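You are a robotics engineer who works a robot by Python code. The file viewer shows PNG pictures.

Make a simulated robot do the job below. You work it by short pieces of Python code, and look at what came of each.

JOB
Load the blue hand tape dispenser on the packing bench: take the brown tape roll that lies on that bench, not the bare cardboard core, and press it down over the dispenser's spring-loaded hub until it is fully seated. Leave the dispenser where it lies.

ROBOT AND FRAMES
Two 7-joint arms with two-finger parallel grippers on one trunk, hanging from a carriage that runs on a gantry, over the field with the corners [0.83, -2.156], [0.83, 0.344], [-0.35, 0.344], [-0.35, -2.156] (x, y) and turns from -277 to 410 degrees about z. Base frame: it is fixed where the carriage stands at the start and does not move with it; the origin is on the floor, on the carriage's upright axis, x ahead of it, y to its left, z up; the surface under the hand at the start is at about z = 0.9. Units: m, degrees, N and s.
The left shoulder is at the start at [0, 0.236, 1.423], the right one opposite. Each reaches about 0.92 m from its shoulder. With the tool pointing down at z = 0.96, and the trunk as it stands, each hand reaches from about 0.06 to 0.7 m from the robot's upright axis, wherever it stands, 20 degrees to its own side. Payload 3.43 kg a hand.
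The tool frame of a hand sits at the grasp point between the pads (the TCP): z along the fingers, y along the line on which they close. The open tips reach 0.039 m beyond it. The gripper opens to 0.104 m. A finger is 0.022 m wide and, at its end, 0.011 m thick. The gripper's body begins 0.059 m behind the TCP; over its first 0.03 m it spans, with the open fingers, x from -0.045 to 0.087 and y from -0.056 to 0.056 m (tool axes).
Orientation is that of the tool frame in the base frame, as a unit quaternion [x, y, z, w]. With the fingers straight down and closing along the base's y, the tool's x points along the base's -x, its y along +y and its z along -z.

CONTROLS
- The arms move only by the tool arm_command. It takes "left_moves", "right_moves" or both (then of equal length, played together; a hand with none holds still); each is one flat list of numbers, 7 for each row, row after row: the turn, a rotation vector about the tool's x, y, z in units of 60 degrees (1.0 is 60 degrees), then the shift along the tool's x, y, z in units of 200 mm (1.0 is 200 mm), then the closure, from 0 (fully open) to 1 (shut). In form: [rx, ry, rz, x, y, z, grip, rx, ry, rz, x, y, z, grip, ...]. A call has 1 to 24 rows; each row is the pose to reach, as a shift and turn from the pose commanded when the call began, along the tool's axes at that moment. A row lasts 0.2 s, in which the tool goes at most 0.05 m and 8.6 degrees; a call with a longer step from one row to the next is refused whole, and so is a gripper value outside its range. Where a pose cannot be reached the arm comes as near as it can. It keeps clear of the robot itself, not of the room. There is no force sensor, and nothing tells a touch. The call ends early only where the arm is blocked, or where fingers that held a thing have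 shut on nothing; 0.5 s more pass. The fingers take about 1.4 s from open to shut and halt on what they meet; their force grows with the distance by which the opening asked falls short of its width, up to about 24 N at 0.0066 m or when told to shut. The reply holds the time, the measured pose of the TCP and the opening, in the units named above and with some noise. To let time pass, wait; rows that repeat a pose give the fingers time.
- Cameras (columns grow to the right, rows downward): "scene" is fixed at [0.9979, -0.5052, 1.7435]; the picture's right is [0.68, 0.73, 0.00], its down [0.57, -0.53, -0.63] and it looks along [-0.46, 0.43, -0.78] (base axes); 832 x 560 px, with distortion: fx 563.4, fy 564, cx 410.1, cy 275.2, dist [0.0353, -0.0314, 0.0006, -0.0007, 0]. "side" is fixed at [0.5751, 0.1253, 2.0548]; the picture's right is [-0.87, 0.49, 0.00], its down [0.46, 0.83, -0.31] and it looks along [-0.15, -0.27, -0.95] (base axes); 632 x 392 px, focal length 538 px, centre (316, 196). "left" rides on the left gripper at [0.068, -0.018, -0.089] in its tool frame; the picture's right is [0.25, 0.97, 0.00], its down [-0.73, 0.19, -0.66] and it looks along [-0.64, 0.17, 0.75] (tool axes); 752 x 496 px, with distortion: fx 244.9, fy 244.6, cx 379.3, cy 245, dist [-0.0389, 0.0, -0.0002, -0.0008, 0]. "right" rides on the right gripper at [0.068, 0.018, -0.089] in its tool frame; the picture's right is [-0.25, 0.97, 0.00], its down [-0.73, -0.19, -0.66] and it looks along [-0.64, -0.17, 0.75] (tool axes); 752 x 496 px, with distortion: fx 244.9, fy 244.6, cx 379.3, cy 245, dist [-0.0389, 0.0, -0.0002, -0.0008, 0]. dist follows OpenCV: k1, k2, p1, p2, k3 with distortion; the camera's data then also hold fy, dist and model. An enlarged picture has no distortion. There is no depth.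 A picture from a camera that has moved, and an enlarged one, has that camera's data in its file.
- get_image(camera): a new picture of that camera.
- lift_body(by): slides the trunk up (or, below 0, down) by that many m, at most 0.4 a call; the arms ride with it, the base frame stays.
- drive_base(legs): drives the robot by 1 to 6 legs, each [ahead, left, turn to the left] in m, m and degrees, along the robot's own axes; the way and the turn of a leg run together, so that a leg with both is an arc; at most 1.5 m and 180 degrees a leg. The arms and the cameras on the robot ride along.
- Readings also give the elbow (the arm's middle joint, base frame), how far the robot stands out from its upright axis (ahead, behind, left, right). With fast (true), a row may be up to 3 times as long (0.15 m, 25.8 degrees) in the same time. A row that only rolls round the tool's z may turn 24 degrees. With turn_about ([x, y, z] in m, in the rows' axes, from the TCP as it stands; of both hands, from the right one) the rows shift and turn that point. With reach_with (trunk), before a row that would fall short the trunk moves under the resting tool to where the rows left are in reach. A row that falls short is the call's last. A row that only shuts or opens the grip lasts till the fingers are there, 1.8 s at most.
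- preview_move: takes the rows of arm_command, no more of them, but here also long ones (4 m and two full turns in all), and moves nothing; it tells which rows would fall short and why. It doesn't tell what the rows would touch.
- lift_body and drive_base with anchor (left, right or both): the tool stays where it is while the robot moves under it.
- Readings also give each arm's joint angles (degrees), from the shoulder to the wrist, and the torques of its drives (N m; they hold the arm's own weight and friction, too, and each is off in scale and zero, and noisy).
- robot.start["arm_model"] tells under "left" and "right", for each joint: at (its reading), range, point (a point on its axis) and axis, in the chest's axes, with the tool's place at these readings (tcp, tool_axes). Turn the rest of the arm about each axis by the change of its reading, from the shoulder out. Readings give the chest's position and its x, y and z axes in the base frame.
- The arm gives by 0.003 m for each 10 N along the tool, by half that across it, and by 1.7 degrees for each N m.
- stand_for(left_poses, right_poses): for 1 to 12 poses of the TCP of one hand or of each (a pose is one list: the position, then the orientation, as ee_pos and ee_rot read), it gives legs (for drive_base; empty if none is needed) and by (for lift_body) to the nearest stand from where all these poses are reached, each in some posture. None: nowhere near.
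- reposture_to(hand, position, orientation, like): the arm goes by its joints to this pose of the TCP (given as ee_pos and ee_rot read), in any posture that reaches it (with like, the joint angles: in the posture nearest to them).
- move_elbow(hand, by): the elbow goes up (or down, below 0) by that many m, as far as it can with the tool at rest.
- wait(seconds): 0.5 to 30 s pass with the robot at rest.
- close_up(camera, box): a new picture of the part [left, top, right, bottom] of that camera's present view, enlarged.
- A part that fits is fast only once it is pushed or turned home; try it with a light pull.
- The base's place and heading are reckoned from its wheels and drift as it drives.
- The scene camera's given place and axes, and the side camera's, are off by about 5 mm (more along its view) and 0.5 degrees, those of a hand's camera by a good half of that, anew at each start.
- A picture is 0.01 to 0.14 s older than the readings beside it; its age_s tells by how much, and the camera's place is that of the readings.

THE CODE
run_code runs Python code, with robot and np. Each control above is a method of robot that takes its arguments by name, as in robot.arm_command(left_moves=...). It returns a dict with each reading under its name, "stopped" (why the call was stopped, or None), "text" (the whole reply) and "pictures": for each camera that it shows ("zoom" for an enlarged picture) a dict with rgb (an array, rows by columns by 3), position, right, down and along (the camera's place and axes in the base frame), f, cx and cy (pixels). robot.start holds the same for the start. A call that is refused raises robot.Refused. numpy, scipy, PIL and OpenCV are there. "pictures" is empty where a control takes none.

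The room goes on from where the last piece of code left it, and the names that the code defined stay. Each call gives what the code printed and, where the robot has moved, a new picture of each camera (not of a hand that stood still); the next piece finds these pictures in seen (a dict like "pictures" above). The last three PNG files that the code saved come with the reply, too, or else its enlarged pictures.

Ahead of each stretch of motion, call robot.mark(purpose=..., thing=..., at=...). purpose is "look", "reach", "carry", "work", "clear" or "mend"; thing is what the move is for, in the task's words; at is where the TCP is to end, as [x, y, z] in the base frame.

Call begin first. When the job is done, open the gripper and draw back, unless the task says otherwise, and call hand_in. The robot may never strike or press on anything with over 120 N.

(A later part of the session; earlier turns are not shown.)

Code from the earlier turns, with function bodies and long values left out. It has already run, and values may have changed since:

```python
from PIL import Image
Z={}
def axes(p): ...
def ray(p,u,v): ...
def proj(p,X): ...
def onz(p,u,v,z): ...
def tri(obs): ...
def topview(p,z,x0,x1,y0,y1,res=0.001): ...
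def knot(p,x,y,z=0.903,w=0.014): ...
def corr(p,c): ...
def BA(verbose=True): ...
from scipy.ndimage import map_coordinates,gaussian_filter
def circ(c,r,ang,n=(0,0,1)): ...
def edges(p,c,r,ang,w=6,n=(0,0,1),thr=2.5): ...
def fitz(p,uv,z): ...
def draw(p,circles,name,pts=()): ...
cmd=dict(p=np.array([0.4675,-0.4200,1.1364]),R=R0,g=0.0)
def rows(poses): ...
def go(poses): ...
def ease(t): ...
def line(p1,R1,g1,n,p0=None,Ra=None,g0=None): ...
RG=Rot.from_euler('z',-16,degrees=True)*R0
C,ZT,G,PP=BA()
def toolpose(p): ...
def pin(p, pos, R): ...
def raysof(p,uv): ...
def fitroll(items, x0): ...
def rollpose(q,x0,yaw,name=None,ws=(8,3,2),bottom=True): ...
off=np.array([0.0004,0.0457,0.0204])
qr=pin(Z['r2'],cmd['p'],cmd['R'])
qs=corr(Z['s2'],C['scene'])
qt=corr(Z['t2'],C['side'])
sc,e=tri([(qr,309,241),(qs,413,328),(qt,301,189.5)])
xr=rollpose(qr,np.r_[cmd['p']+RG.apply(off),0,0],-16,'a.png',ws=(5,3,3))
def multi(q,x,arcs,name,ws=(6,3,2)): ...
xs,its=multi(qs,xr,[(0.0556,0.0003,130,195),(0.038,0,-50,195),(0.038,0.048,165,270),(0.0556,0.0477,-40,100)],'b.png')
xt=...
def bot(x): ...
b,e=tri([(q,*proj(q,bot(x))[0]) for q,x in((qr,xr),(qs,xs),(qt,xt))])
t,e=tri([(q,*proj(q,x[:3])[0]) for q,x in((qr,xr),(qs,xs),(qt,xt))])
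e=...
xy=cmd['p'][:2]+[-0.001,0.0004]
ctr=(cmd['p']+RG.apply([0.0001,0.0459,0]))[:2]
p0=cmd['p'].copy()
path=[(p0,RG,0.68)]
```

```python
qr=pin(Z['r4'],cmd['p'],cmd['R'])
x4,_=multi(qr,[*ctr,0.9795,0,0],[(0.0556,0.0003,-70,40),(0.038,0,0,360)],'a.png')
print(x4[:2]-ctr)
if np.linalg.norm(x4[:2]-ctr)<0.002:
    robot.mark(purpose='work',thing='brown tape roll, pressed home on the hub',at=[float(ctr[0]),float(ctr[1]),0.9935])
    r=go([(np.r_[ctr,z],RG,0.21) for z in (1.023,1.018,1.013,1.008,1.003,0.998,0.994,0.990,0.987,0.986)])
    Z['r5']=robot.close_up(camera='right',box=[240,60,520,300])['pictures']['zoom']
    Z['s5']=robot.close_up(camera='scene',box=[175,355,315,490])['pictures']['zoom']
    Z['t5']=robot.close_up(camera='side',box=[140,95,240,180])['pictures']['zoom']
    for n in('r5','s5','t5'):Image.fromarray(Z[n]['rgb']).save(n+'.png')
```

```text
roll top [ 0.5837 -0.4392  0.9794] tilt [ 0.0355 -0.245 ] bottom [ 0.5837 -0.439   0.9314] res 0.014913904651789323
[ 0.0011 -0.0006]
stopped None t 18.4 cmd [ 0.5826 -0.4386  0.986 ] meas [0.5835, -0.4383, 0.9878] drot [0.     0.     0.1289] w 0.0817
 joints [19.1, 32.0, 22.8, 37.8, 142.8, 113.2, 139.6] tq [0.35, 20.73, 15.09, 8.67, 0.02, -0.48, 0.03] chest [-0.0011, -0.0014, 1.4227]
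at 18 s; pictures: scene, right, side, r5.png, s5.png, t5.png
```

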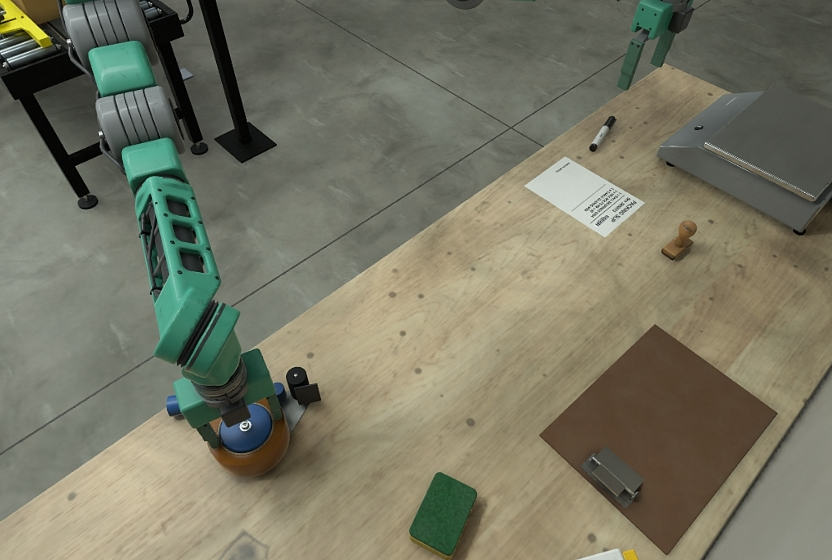

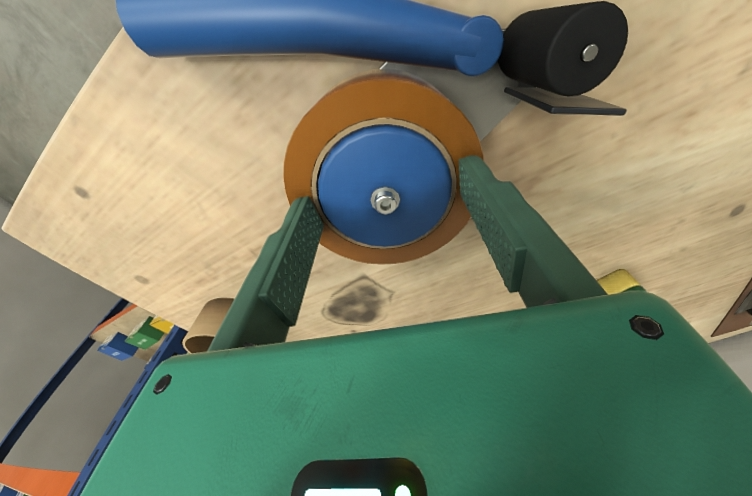

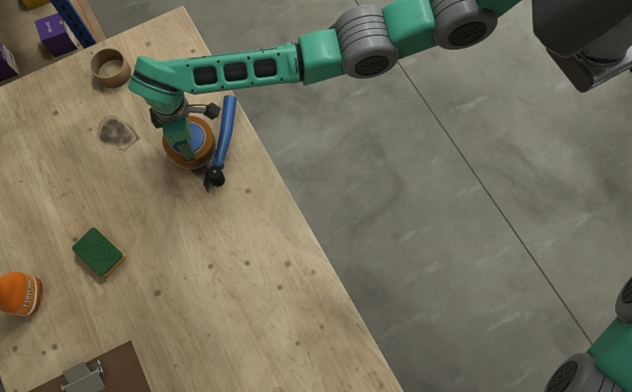

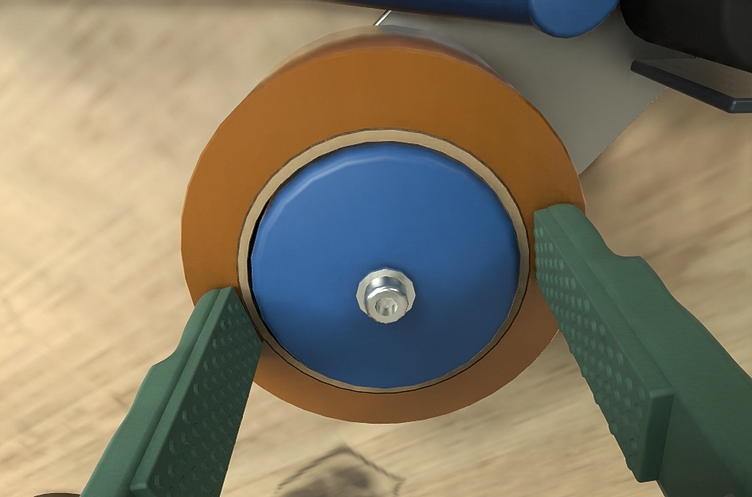

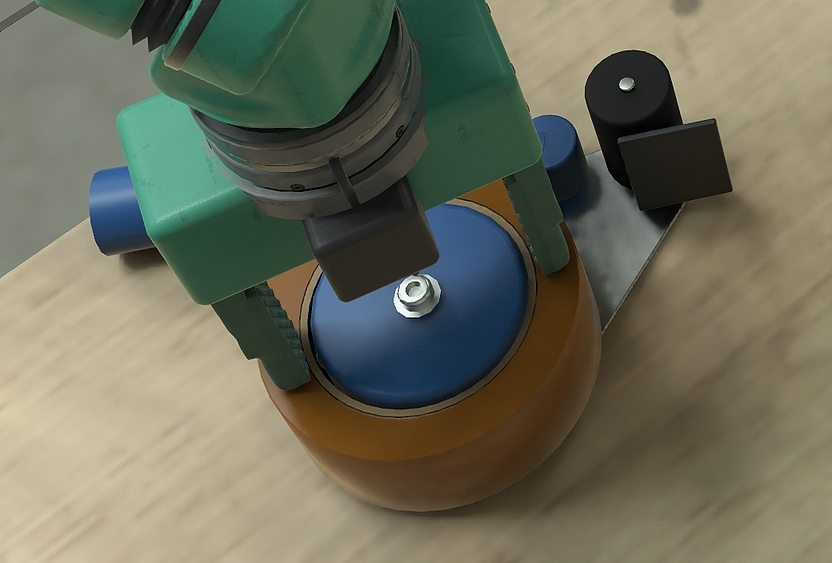

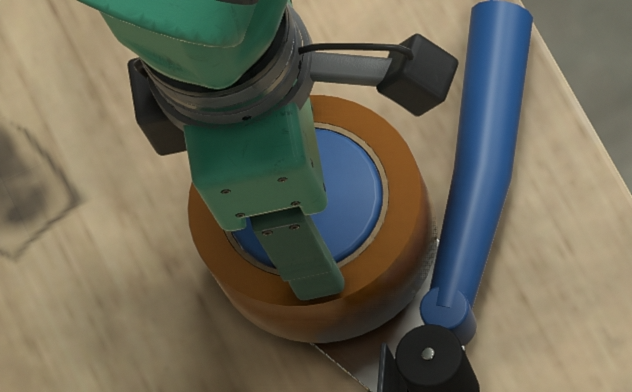

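```python
qr=pin(Z['r5'],cmd['p']+[0,0,0.0018],cmd['R']);qs=corr(Z['s5'],C['scene']);qt=corr(Z['t5'],C['side'])
sc,e=tri([(qr,387,307),(qs,414.5,288),(qt,301,190)]);print('screw (side view from before)',sc,e)
# core's outer radius from the earlier picture
q4=pin(Z['r4'],np.r_[ctr,1.028],cmd['R']);rc=fitz(q4,edges(q4,x4[:3],0.0408,np.arange(0,360,4),3),x4[2]);print('core outer',rc);rc=rc[0][2]
x5,_=multi(qr,[0.5837,-0.4392,0.9535,0,0],[(0.0556,0.0003,-70,40),(0.0556,0.0003,85,120),(rc,0,0,360)],'a.png',ws=(8,4,3))
xs,_=multi(qs,x5,[(rc,0,-90,70),(0.0556,0.0477,-40,90)],'b.png',ws=(5,3,3))
xt,_=multi(qt,x5,[(rc,0,140,260),(0.0556,0.0003,200,260),(0.0556,0.0003,-40,-10),(0.0556,0.0477,30,110)],'c.png',ws=(5,3,3))
t,e=tri([(q,*proj(q,x[:3])[0]) for q,x in((qr,x5),(qs,xs),(qt,xt))]);print('top',t,e,'minus screw',t-sc)
# flange height by the start pictures
qh=corr(Z['sh'],C['scene']);qd=corr(Z['rd'],C['right'])
e1=edges(qh,[*PP['screw'][:2],0.9062],0.0367,np.arange(-50,100,3),4,thr=1);e2=edges(qd,[*PP['screw'][:2],0.9062],0.046,np.arange(110,260,3),4,thr=1)
for z in(0.904,0.905,0.906,0.907):print(z,fitz(qh,e1,z),fitz(qd,e2,z))
print(PP['screw'])
```

```text
screw (side view from before) [ 0.5826 -0.4388  0.9644] [0.7, 0.5, 0.9]
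core outer (array([ 0.5836, -0.4391,  0.0403]), 0.05)
roll top [ 0.5853 -0.4386  0.9512] tilt [0.7899 1.5604] bottom [ 0.5846 -0.44    0.9032] res 0.13181482816237294
roll top [ 0.5897 -0.441   0.9676] tilt [0.9367 0.7117] bottom [ 0.589  -0.4416  0.9196] res 0.06262895553914641
roll top [ 0.5847 -0.447   0.9391] tilt [ 2.55   -1.3353] bottom [ 0.5825 -0.4459  0.8912] res 0.11848894162350826
top [ 0.5838 -0.4389  0.9546] [1.1, 1.2, 0.8] minus screw [ 0.0011 -0.0001 -0.0098]
0.904 (array([ 0.5811, -0.4395,  0.0372]), 0.29) (array([ 0.5835, -0.4401,  0.0459]), 0.24)
0.905 (array([ 0.5816, -0.4396,  0.0372]), 0.29) (array([ 0.5829, -0.44  ,  0.0457]), 0.24)
0.906 (array([ 0.5821, -0.4397,  0.0371]), 0.29) (array([ 0.5823, -0.4399,  0.0456]), 0.24)
0.907 (array([ 0.5826, -0.4398,  0.0371]), 0.29) (array([ 0.5818, -0.4398,  0.0454]), 0.24)
[ 0.5827 -0.4398  0.9649]
at 18 s; pictures: a.png, b.png, c.png
```

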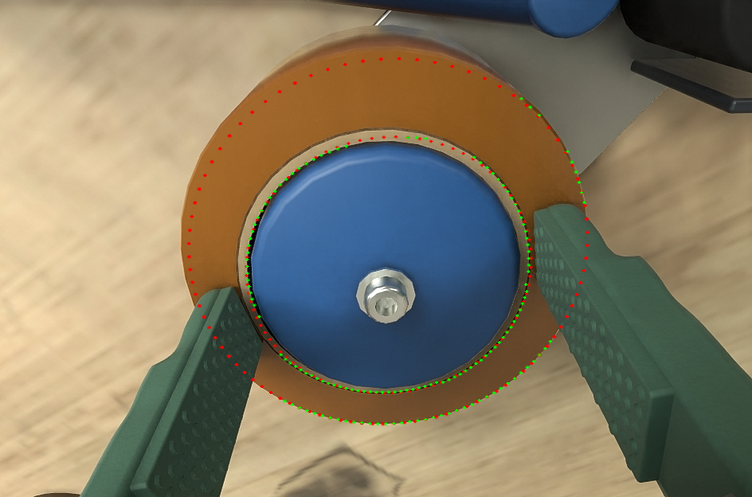

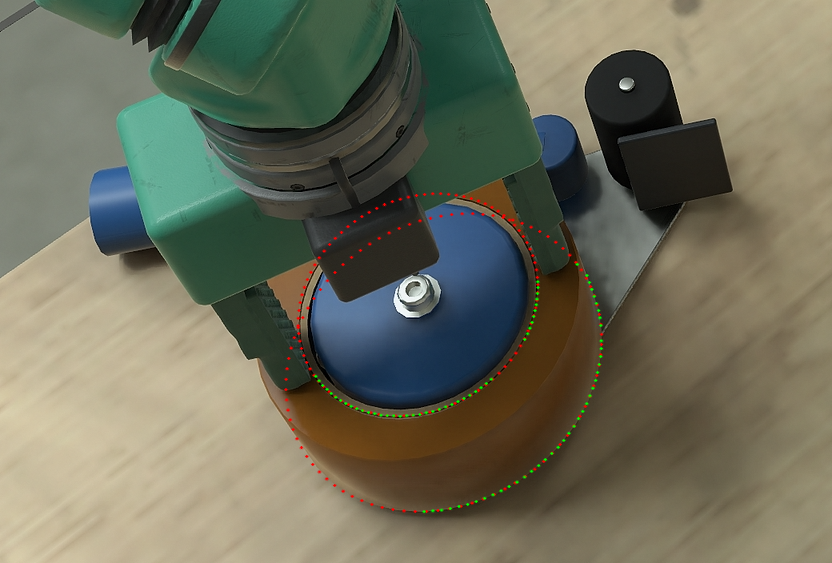

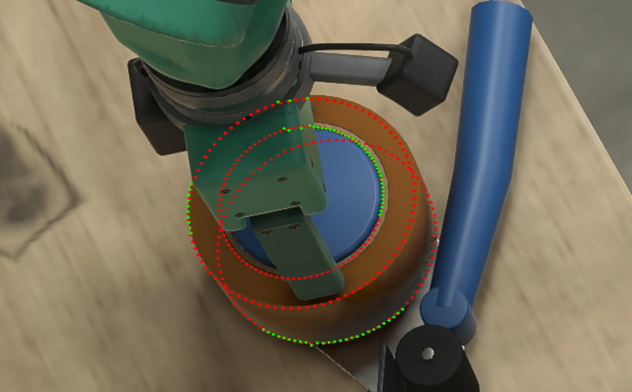

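```python
robot.mark(purpose='work',thing='brown tape roll, pressed home on the hub',at=[float(ctr[0]),float(ctr[1]),0.986])
r=go([(np.r_[ctr,z],RG,0.21) for z in (0.9835,0.981,0.9795)])
Z['r6']=robot.close_up(camera='right',box=[240,60,520,300])['pictures']['zoom']
Z['s6']=robot.close_up(camera='scene',box=[175,355,315,490])['pictures']['zoom']
Z['t6']=robot.close_up(camera='side',box=[140,95,240,180])['pictures']['zoom']
for n in('s5','s6'):
    q=corr(Z[n],C['scene']);e=edges(q,[0.583,-0.4405,0.907],0.0556,np.arange(-80,90,3),7);print(n,fitz(q,e,0.9065))
```

```text
stopped None t 19.2 cmd [ 0.5826 -0.4386  0.9795] meas [0.5845, -0.439, 0.9894] drot [0.     0.     0.1289] w 0.0807
 joints [19.1, 32.7, 22.2, 37.4, 143.1, 112.8, 139.8] tq [0.38, 15.16, 10.62, 5.88, 0.01, -1.3, 0.07] chest [-0.0009, -0.0016, 1.4228]
s5 (array([ 0.583 , -0.4403,  0.0562]), 0.36)
s6 (array([ 0.5847, -0.4404,  0.0555]), 0.68)
at 19 s; pictures: scene, side, 049_zoom.png, 050_zoom.png, 051_zoom.png
```

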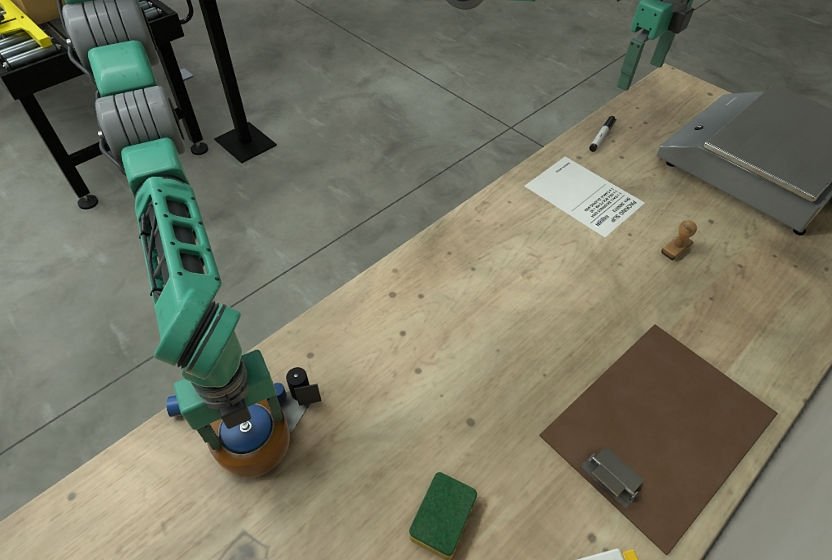

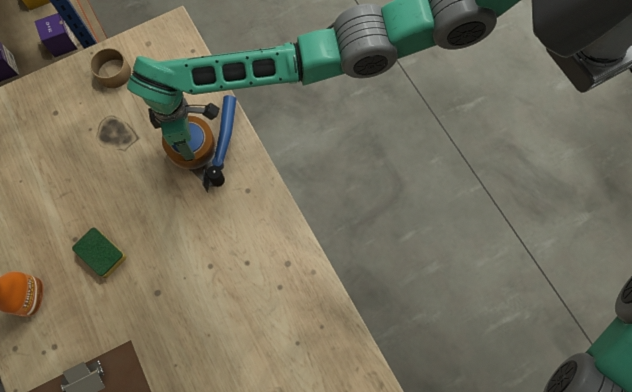

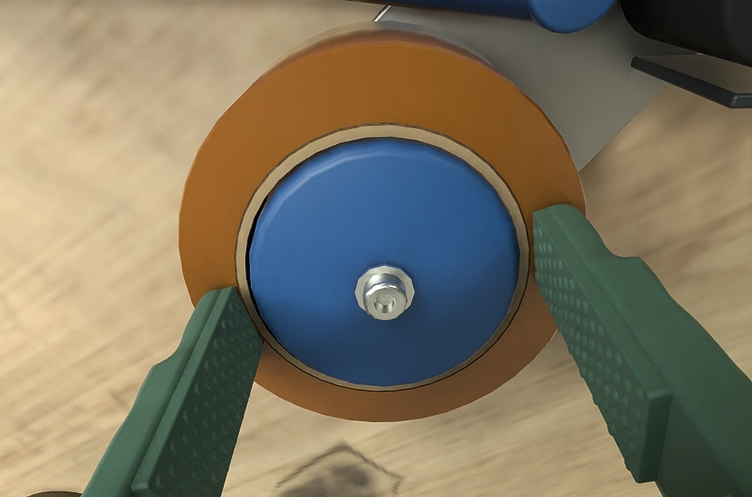

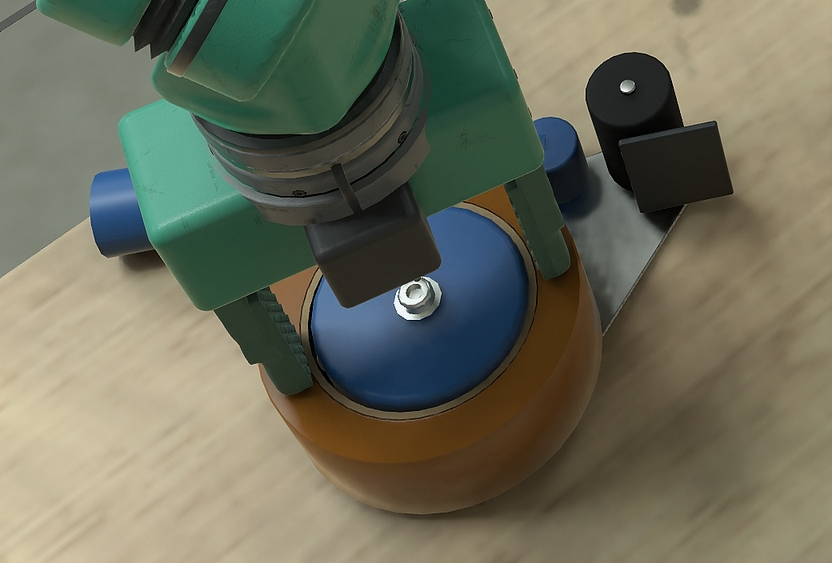

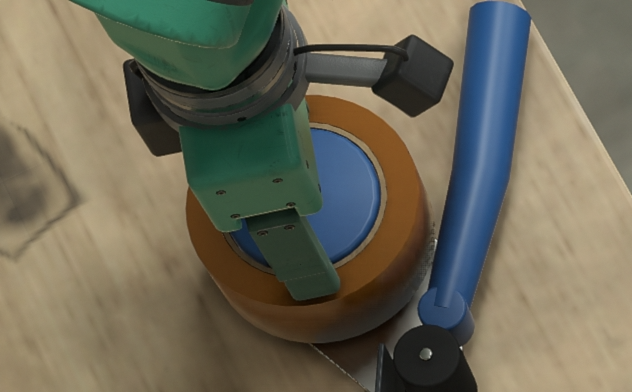

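```python
qr=pin(Z['r6'],[0.5838,-0.4386,0.9878],cmd['R']);qs=corr(Z['s6'],C['scene']);qt=corr(Z['t6'],C['side'])
def ridge(p,c,r,ang,w):
    im=gaussian_filter(p['rgb'][...,0].astype(float),0.7)
    uv=proj(p,circ(c,r,ang));N=proj(p,circ(c,r+0.001,ang))-uv;N/=np.linalg.norm(N,axis=1)[:,None]
    ss=np.arange(-w,w+.01,.25);out=[]
    for a,b in zip(uv,N):
        q=a+ss[:,None]*b;pr=map_coordinates(im,[q[:,1],q[:,0]],order=3);i=pr.argmin()
        if 0<i<len(ss)-1:out.append(q[i])
    return np.array(out)
man={'r':(qr,[(385,124),(235,262),(529,255),(385,391)],np.arange(0,360,5)),'s':(qs,[(301,333),(400,421),(537,290),(470,203)],np.arange(-120,170,5))}
cs=[]
for k,(q,m,a) in man.items():
    f,_=fitz(q,np.array(m,float),0.954);e=ridge(q,[*f[:2],0.954],f[2],a,2.5);f,sd=fitz(q,e,0.954);print(k,f,sd)
    cs.append((q,*proj(q,[*f[:2],0.954])[0]));draw(q,[([*f[:2],0.954],f[2]),([*f[:2],0.906],0.0556)],k+'_f.png')
t,e=tri(cs);sc,e2=tri([(qr,385,303.5),(qs,415,291)]);print('roll top',t,e,'screw',sc,e2,'diff',t-sc)
sc0,e=tri([(qh,351,231),(qd,359,411)])
ea=edges(qh,[*sc0[:2],0.906],0.0457,np.r_[np.arange(-85,-60,3),np.arange(90,150,3)],4,thr=1)
fa,_=fitz(qh,e1,0.906);fb,_=fitz(qd,edges(qd,[*sc0[:2],0.906],0.0457,np.arange(80,270,3),4,thr=1),0.906)
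fl,e=tri([(qh,*proj(qh,[*fa[:2],0.906])[0]),(qd,*proj(qd,[*fb[:2],0.906])[0])]);print('flange',fl,e,'diff',fl-sc0)
print('gap mm',1000*((t-sc)[2]-0.048-(fl-sc0)[2]))
```

```text
r [ 0.5825 -0.4388  0.0404] 0.1
s [ 0.5843 -0.4406  0.0407] 0.23
roll top [ 0.5834 -0.4399  0.9519] [0.5, 0.5] screw [ 0.5837 -0.439   0.963 ] [0.4, 0.4] diff [-0.0002 -0.0009 -0.0112]
flange [ 0.5823 -0.4398  0.9064] [0.1, 0.1] diff [-0.0006  0.0001 -0.0588]
gap mm -0.3722731967664289
at 19 s; pictures: r_f.png, s_f.png
```

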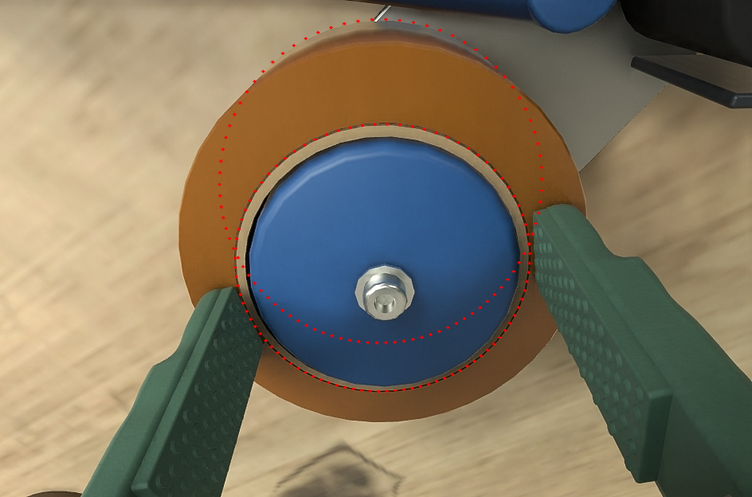

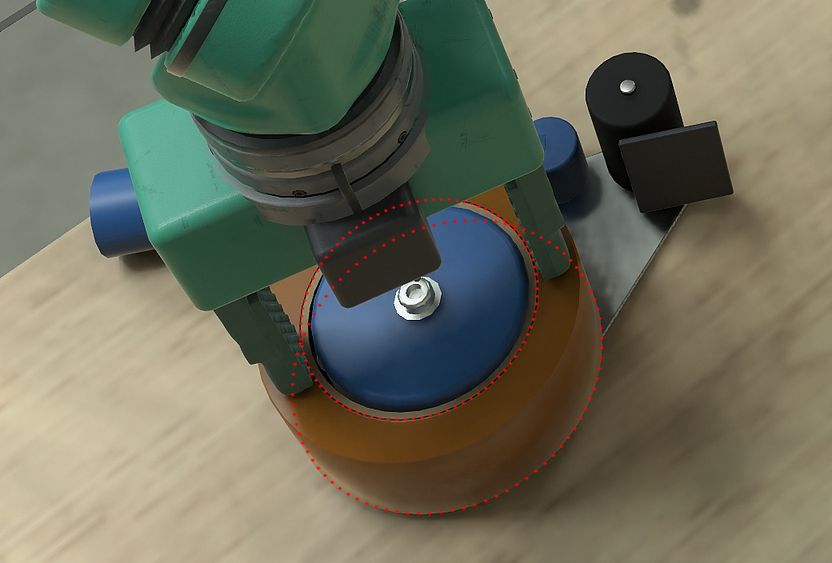

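```python
end=np.array([ctr[0]-0.05,ctr[1],1.13])
robot.mark(purpose='clear',thing='brown tape roll',at=[float(v) for v in end])
path=[(np.array([ctr[0]-dx,ctr[1],z]),RG,g) for dx,z,g in[(0,0.988,0.21),(0,1.003,0.21),(0.002,1.028,0.15),(0.011,1.06,0.05),(0.025,1.092,0),(0.041,1.118,0),(0.05,1.13,0)]]
print(robot.preview_move(right_moves=rows(path))['text'])
r=go(path)
Z['r7']=robot.close_up(camera='right',box=[290,100,490,270])['pictures']['zoom']
Z['s7']=robot.close_up(camera='scene',box=[150,340,340,490])['pictures']['zoom']
Z['t7']=robot.close_up(camera='side',box=[140,90,270,200])['pictures']['zoom']
```

```text
every row is in reach
stopped None t 21.0 cmd [ 0.5326 -0.4386  1.13  ] meas [0.5332, -0.436, 1.1302] drot [-0.1613 -0.3243  0.2582] w 0.1036
 joints [20.6, 14.7, 53.1, 44.0, 121.9, 145.4, 117.1] tq [0.5, 19.88, 17.33, 9.77, 0.11, 0.12, 0.02] chest [-0.0011, -0.0013, 1.4225]
at 21 s; pictures: scene, right, side, 055_zoom.png, 056_zoom.png, 057_zoom.png
```

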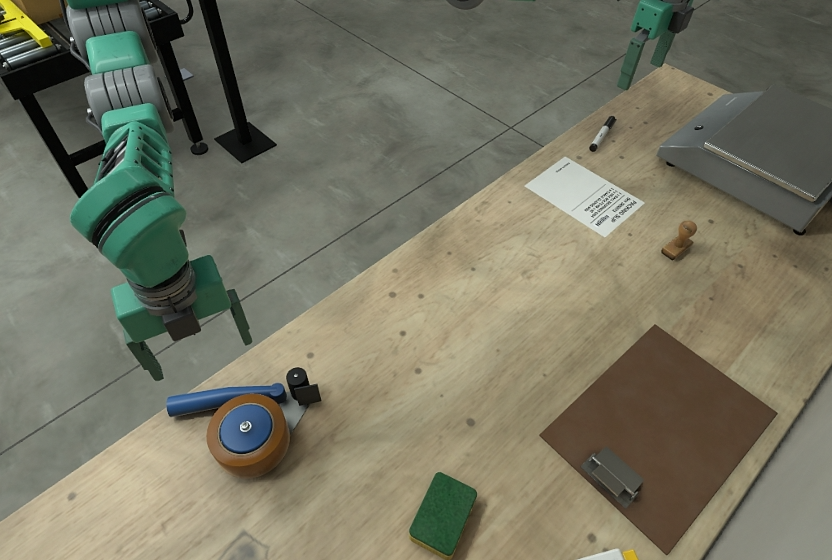

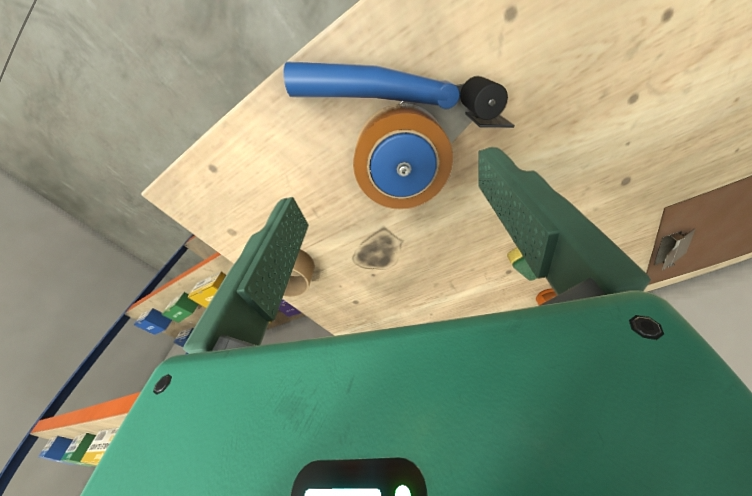

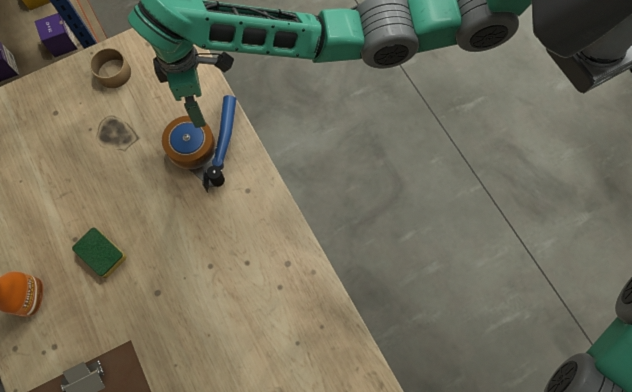

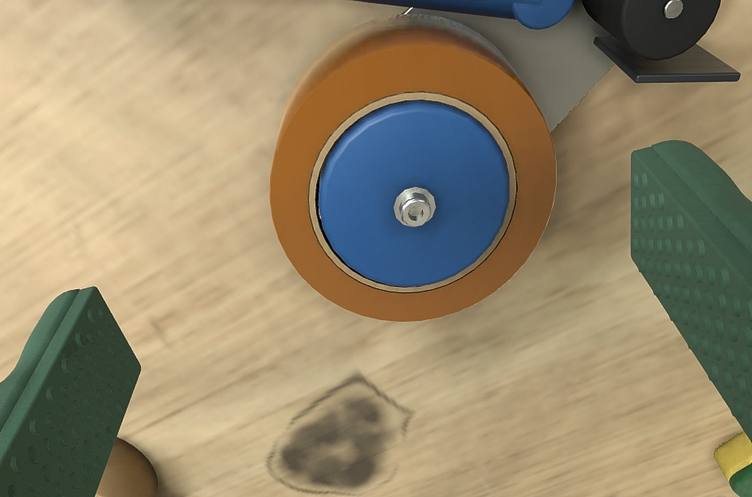

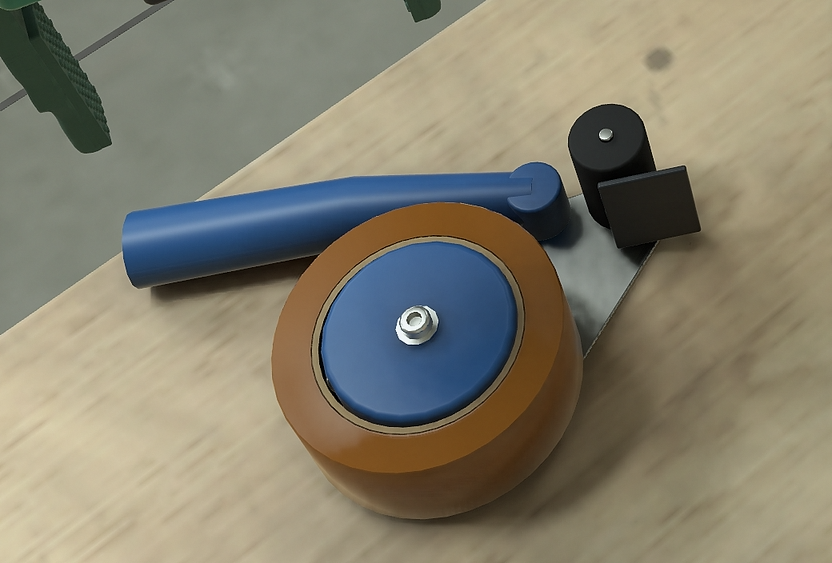

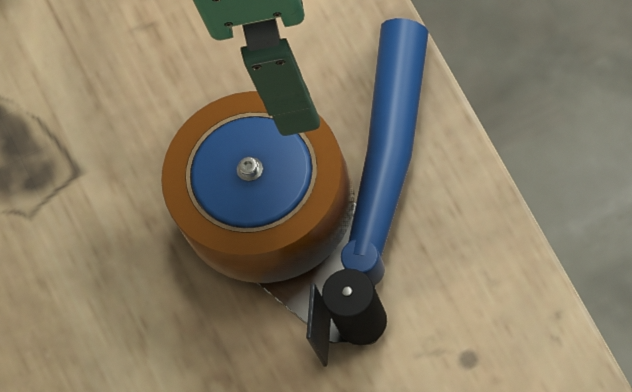

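Request:
hand_in()

```text
Handed in.
```

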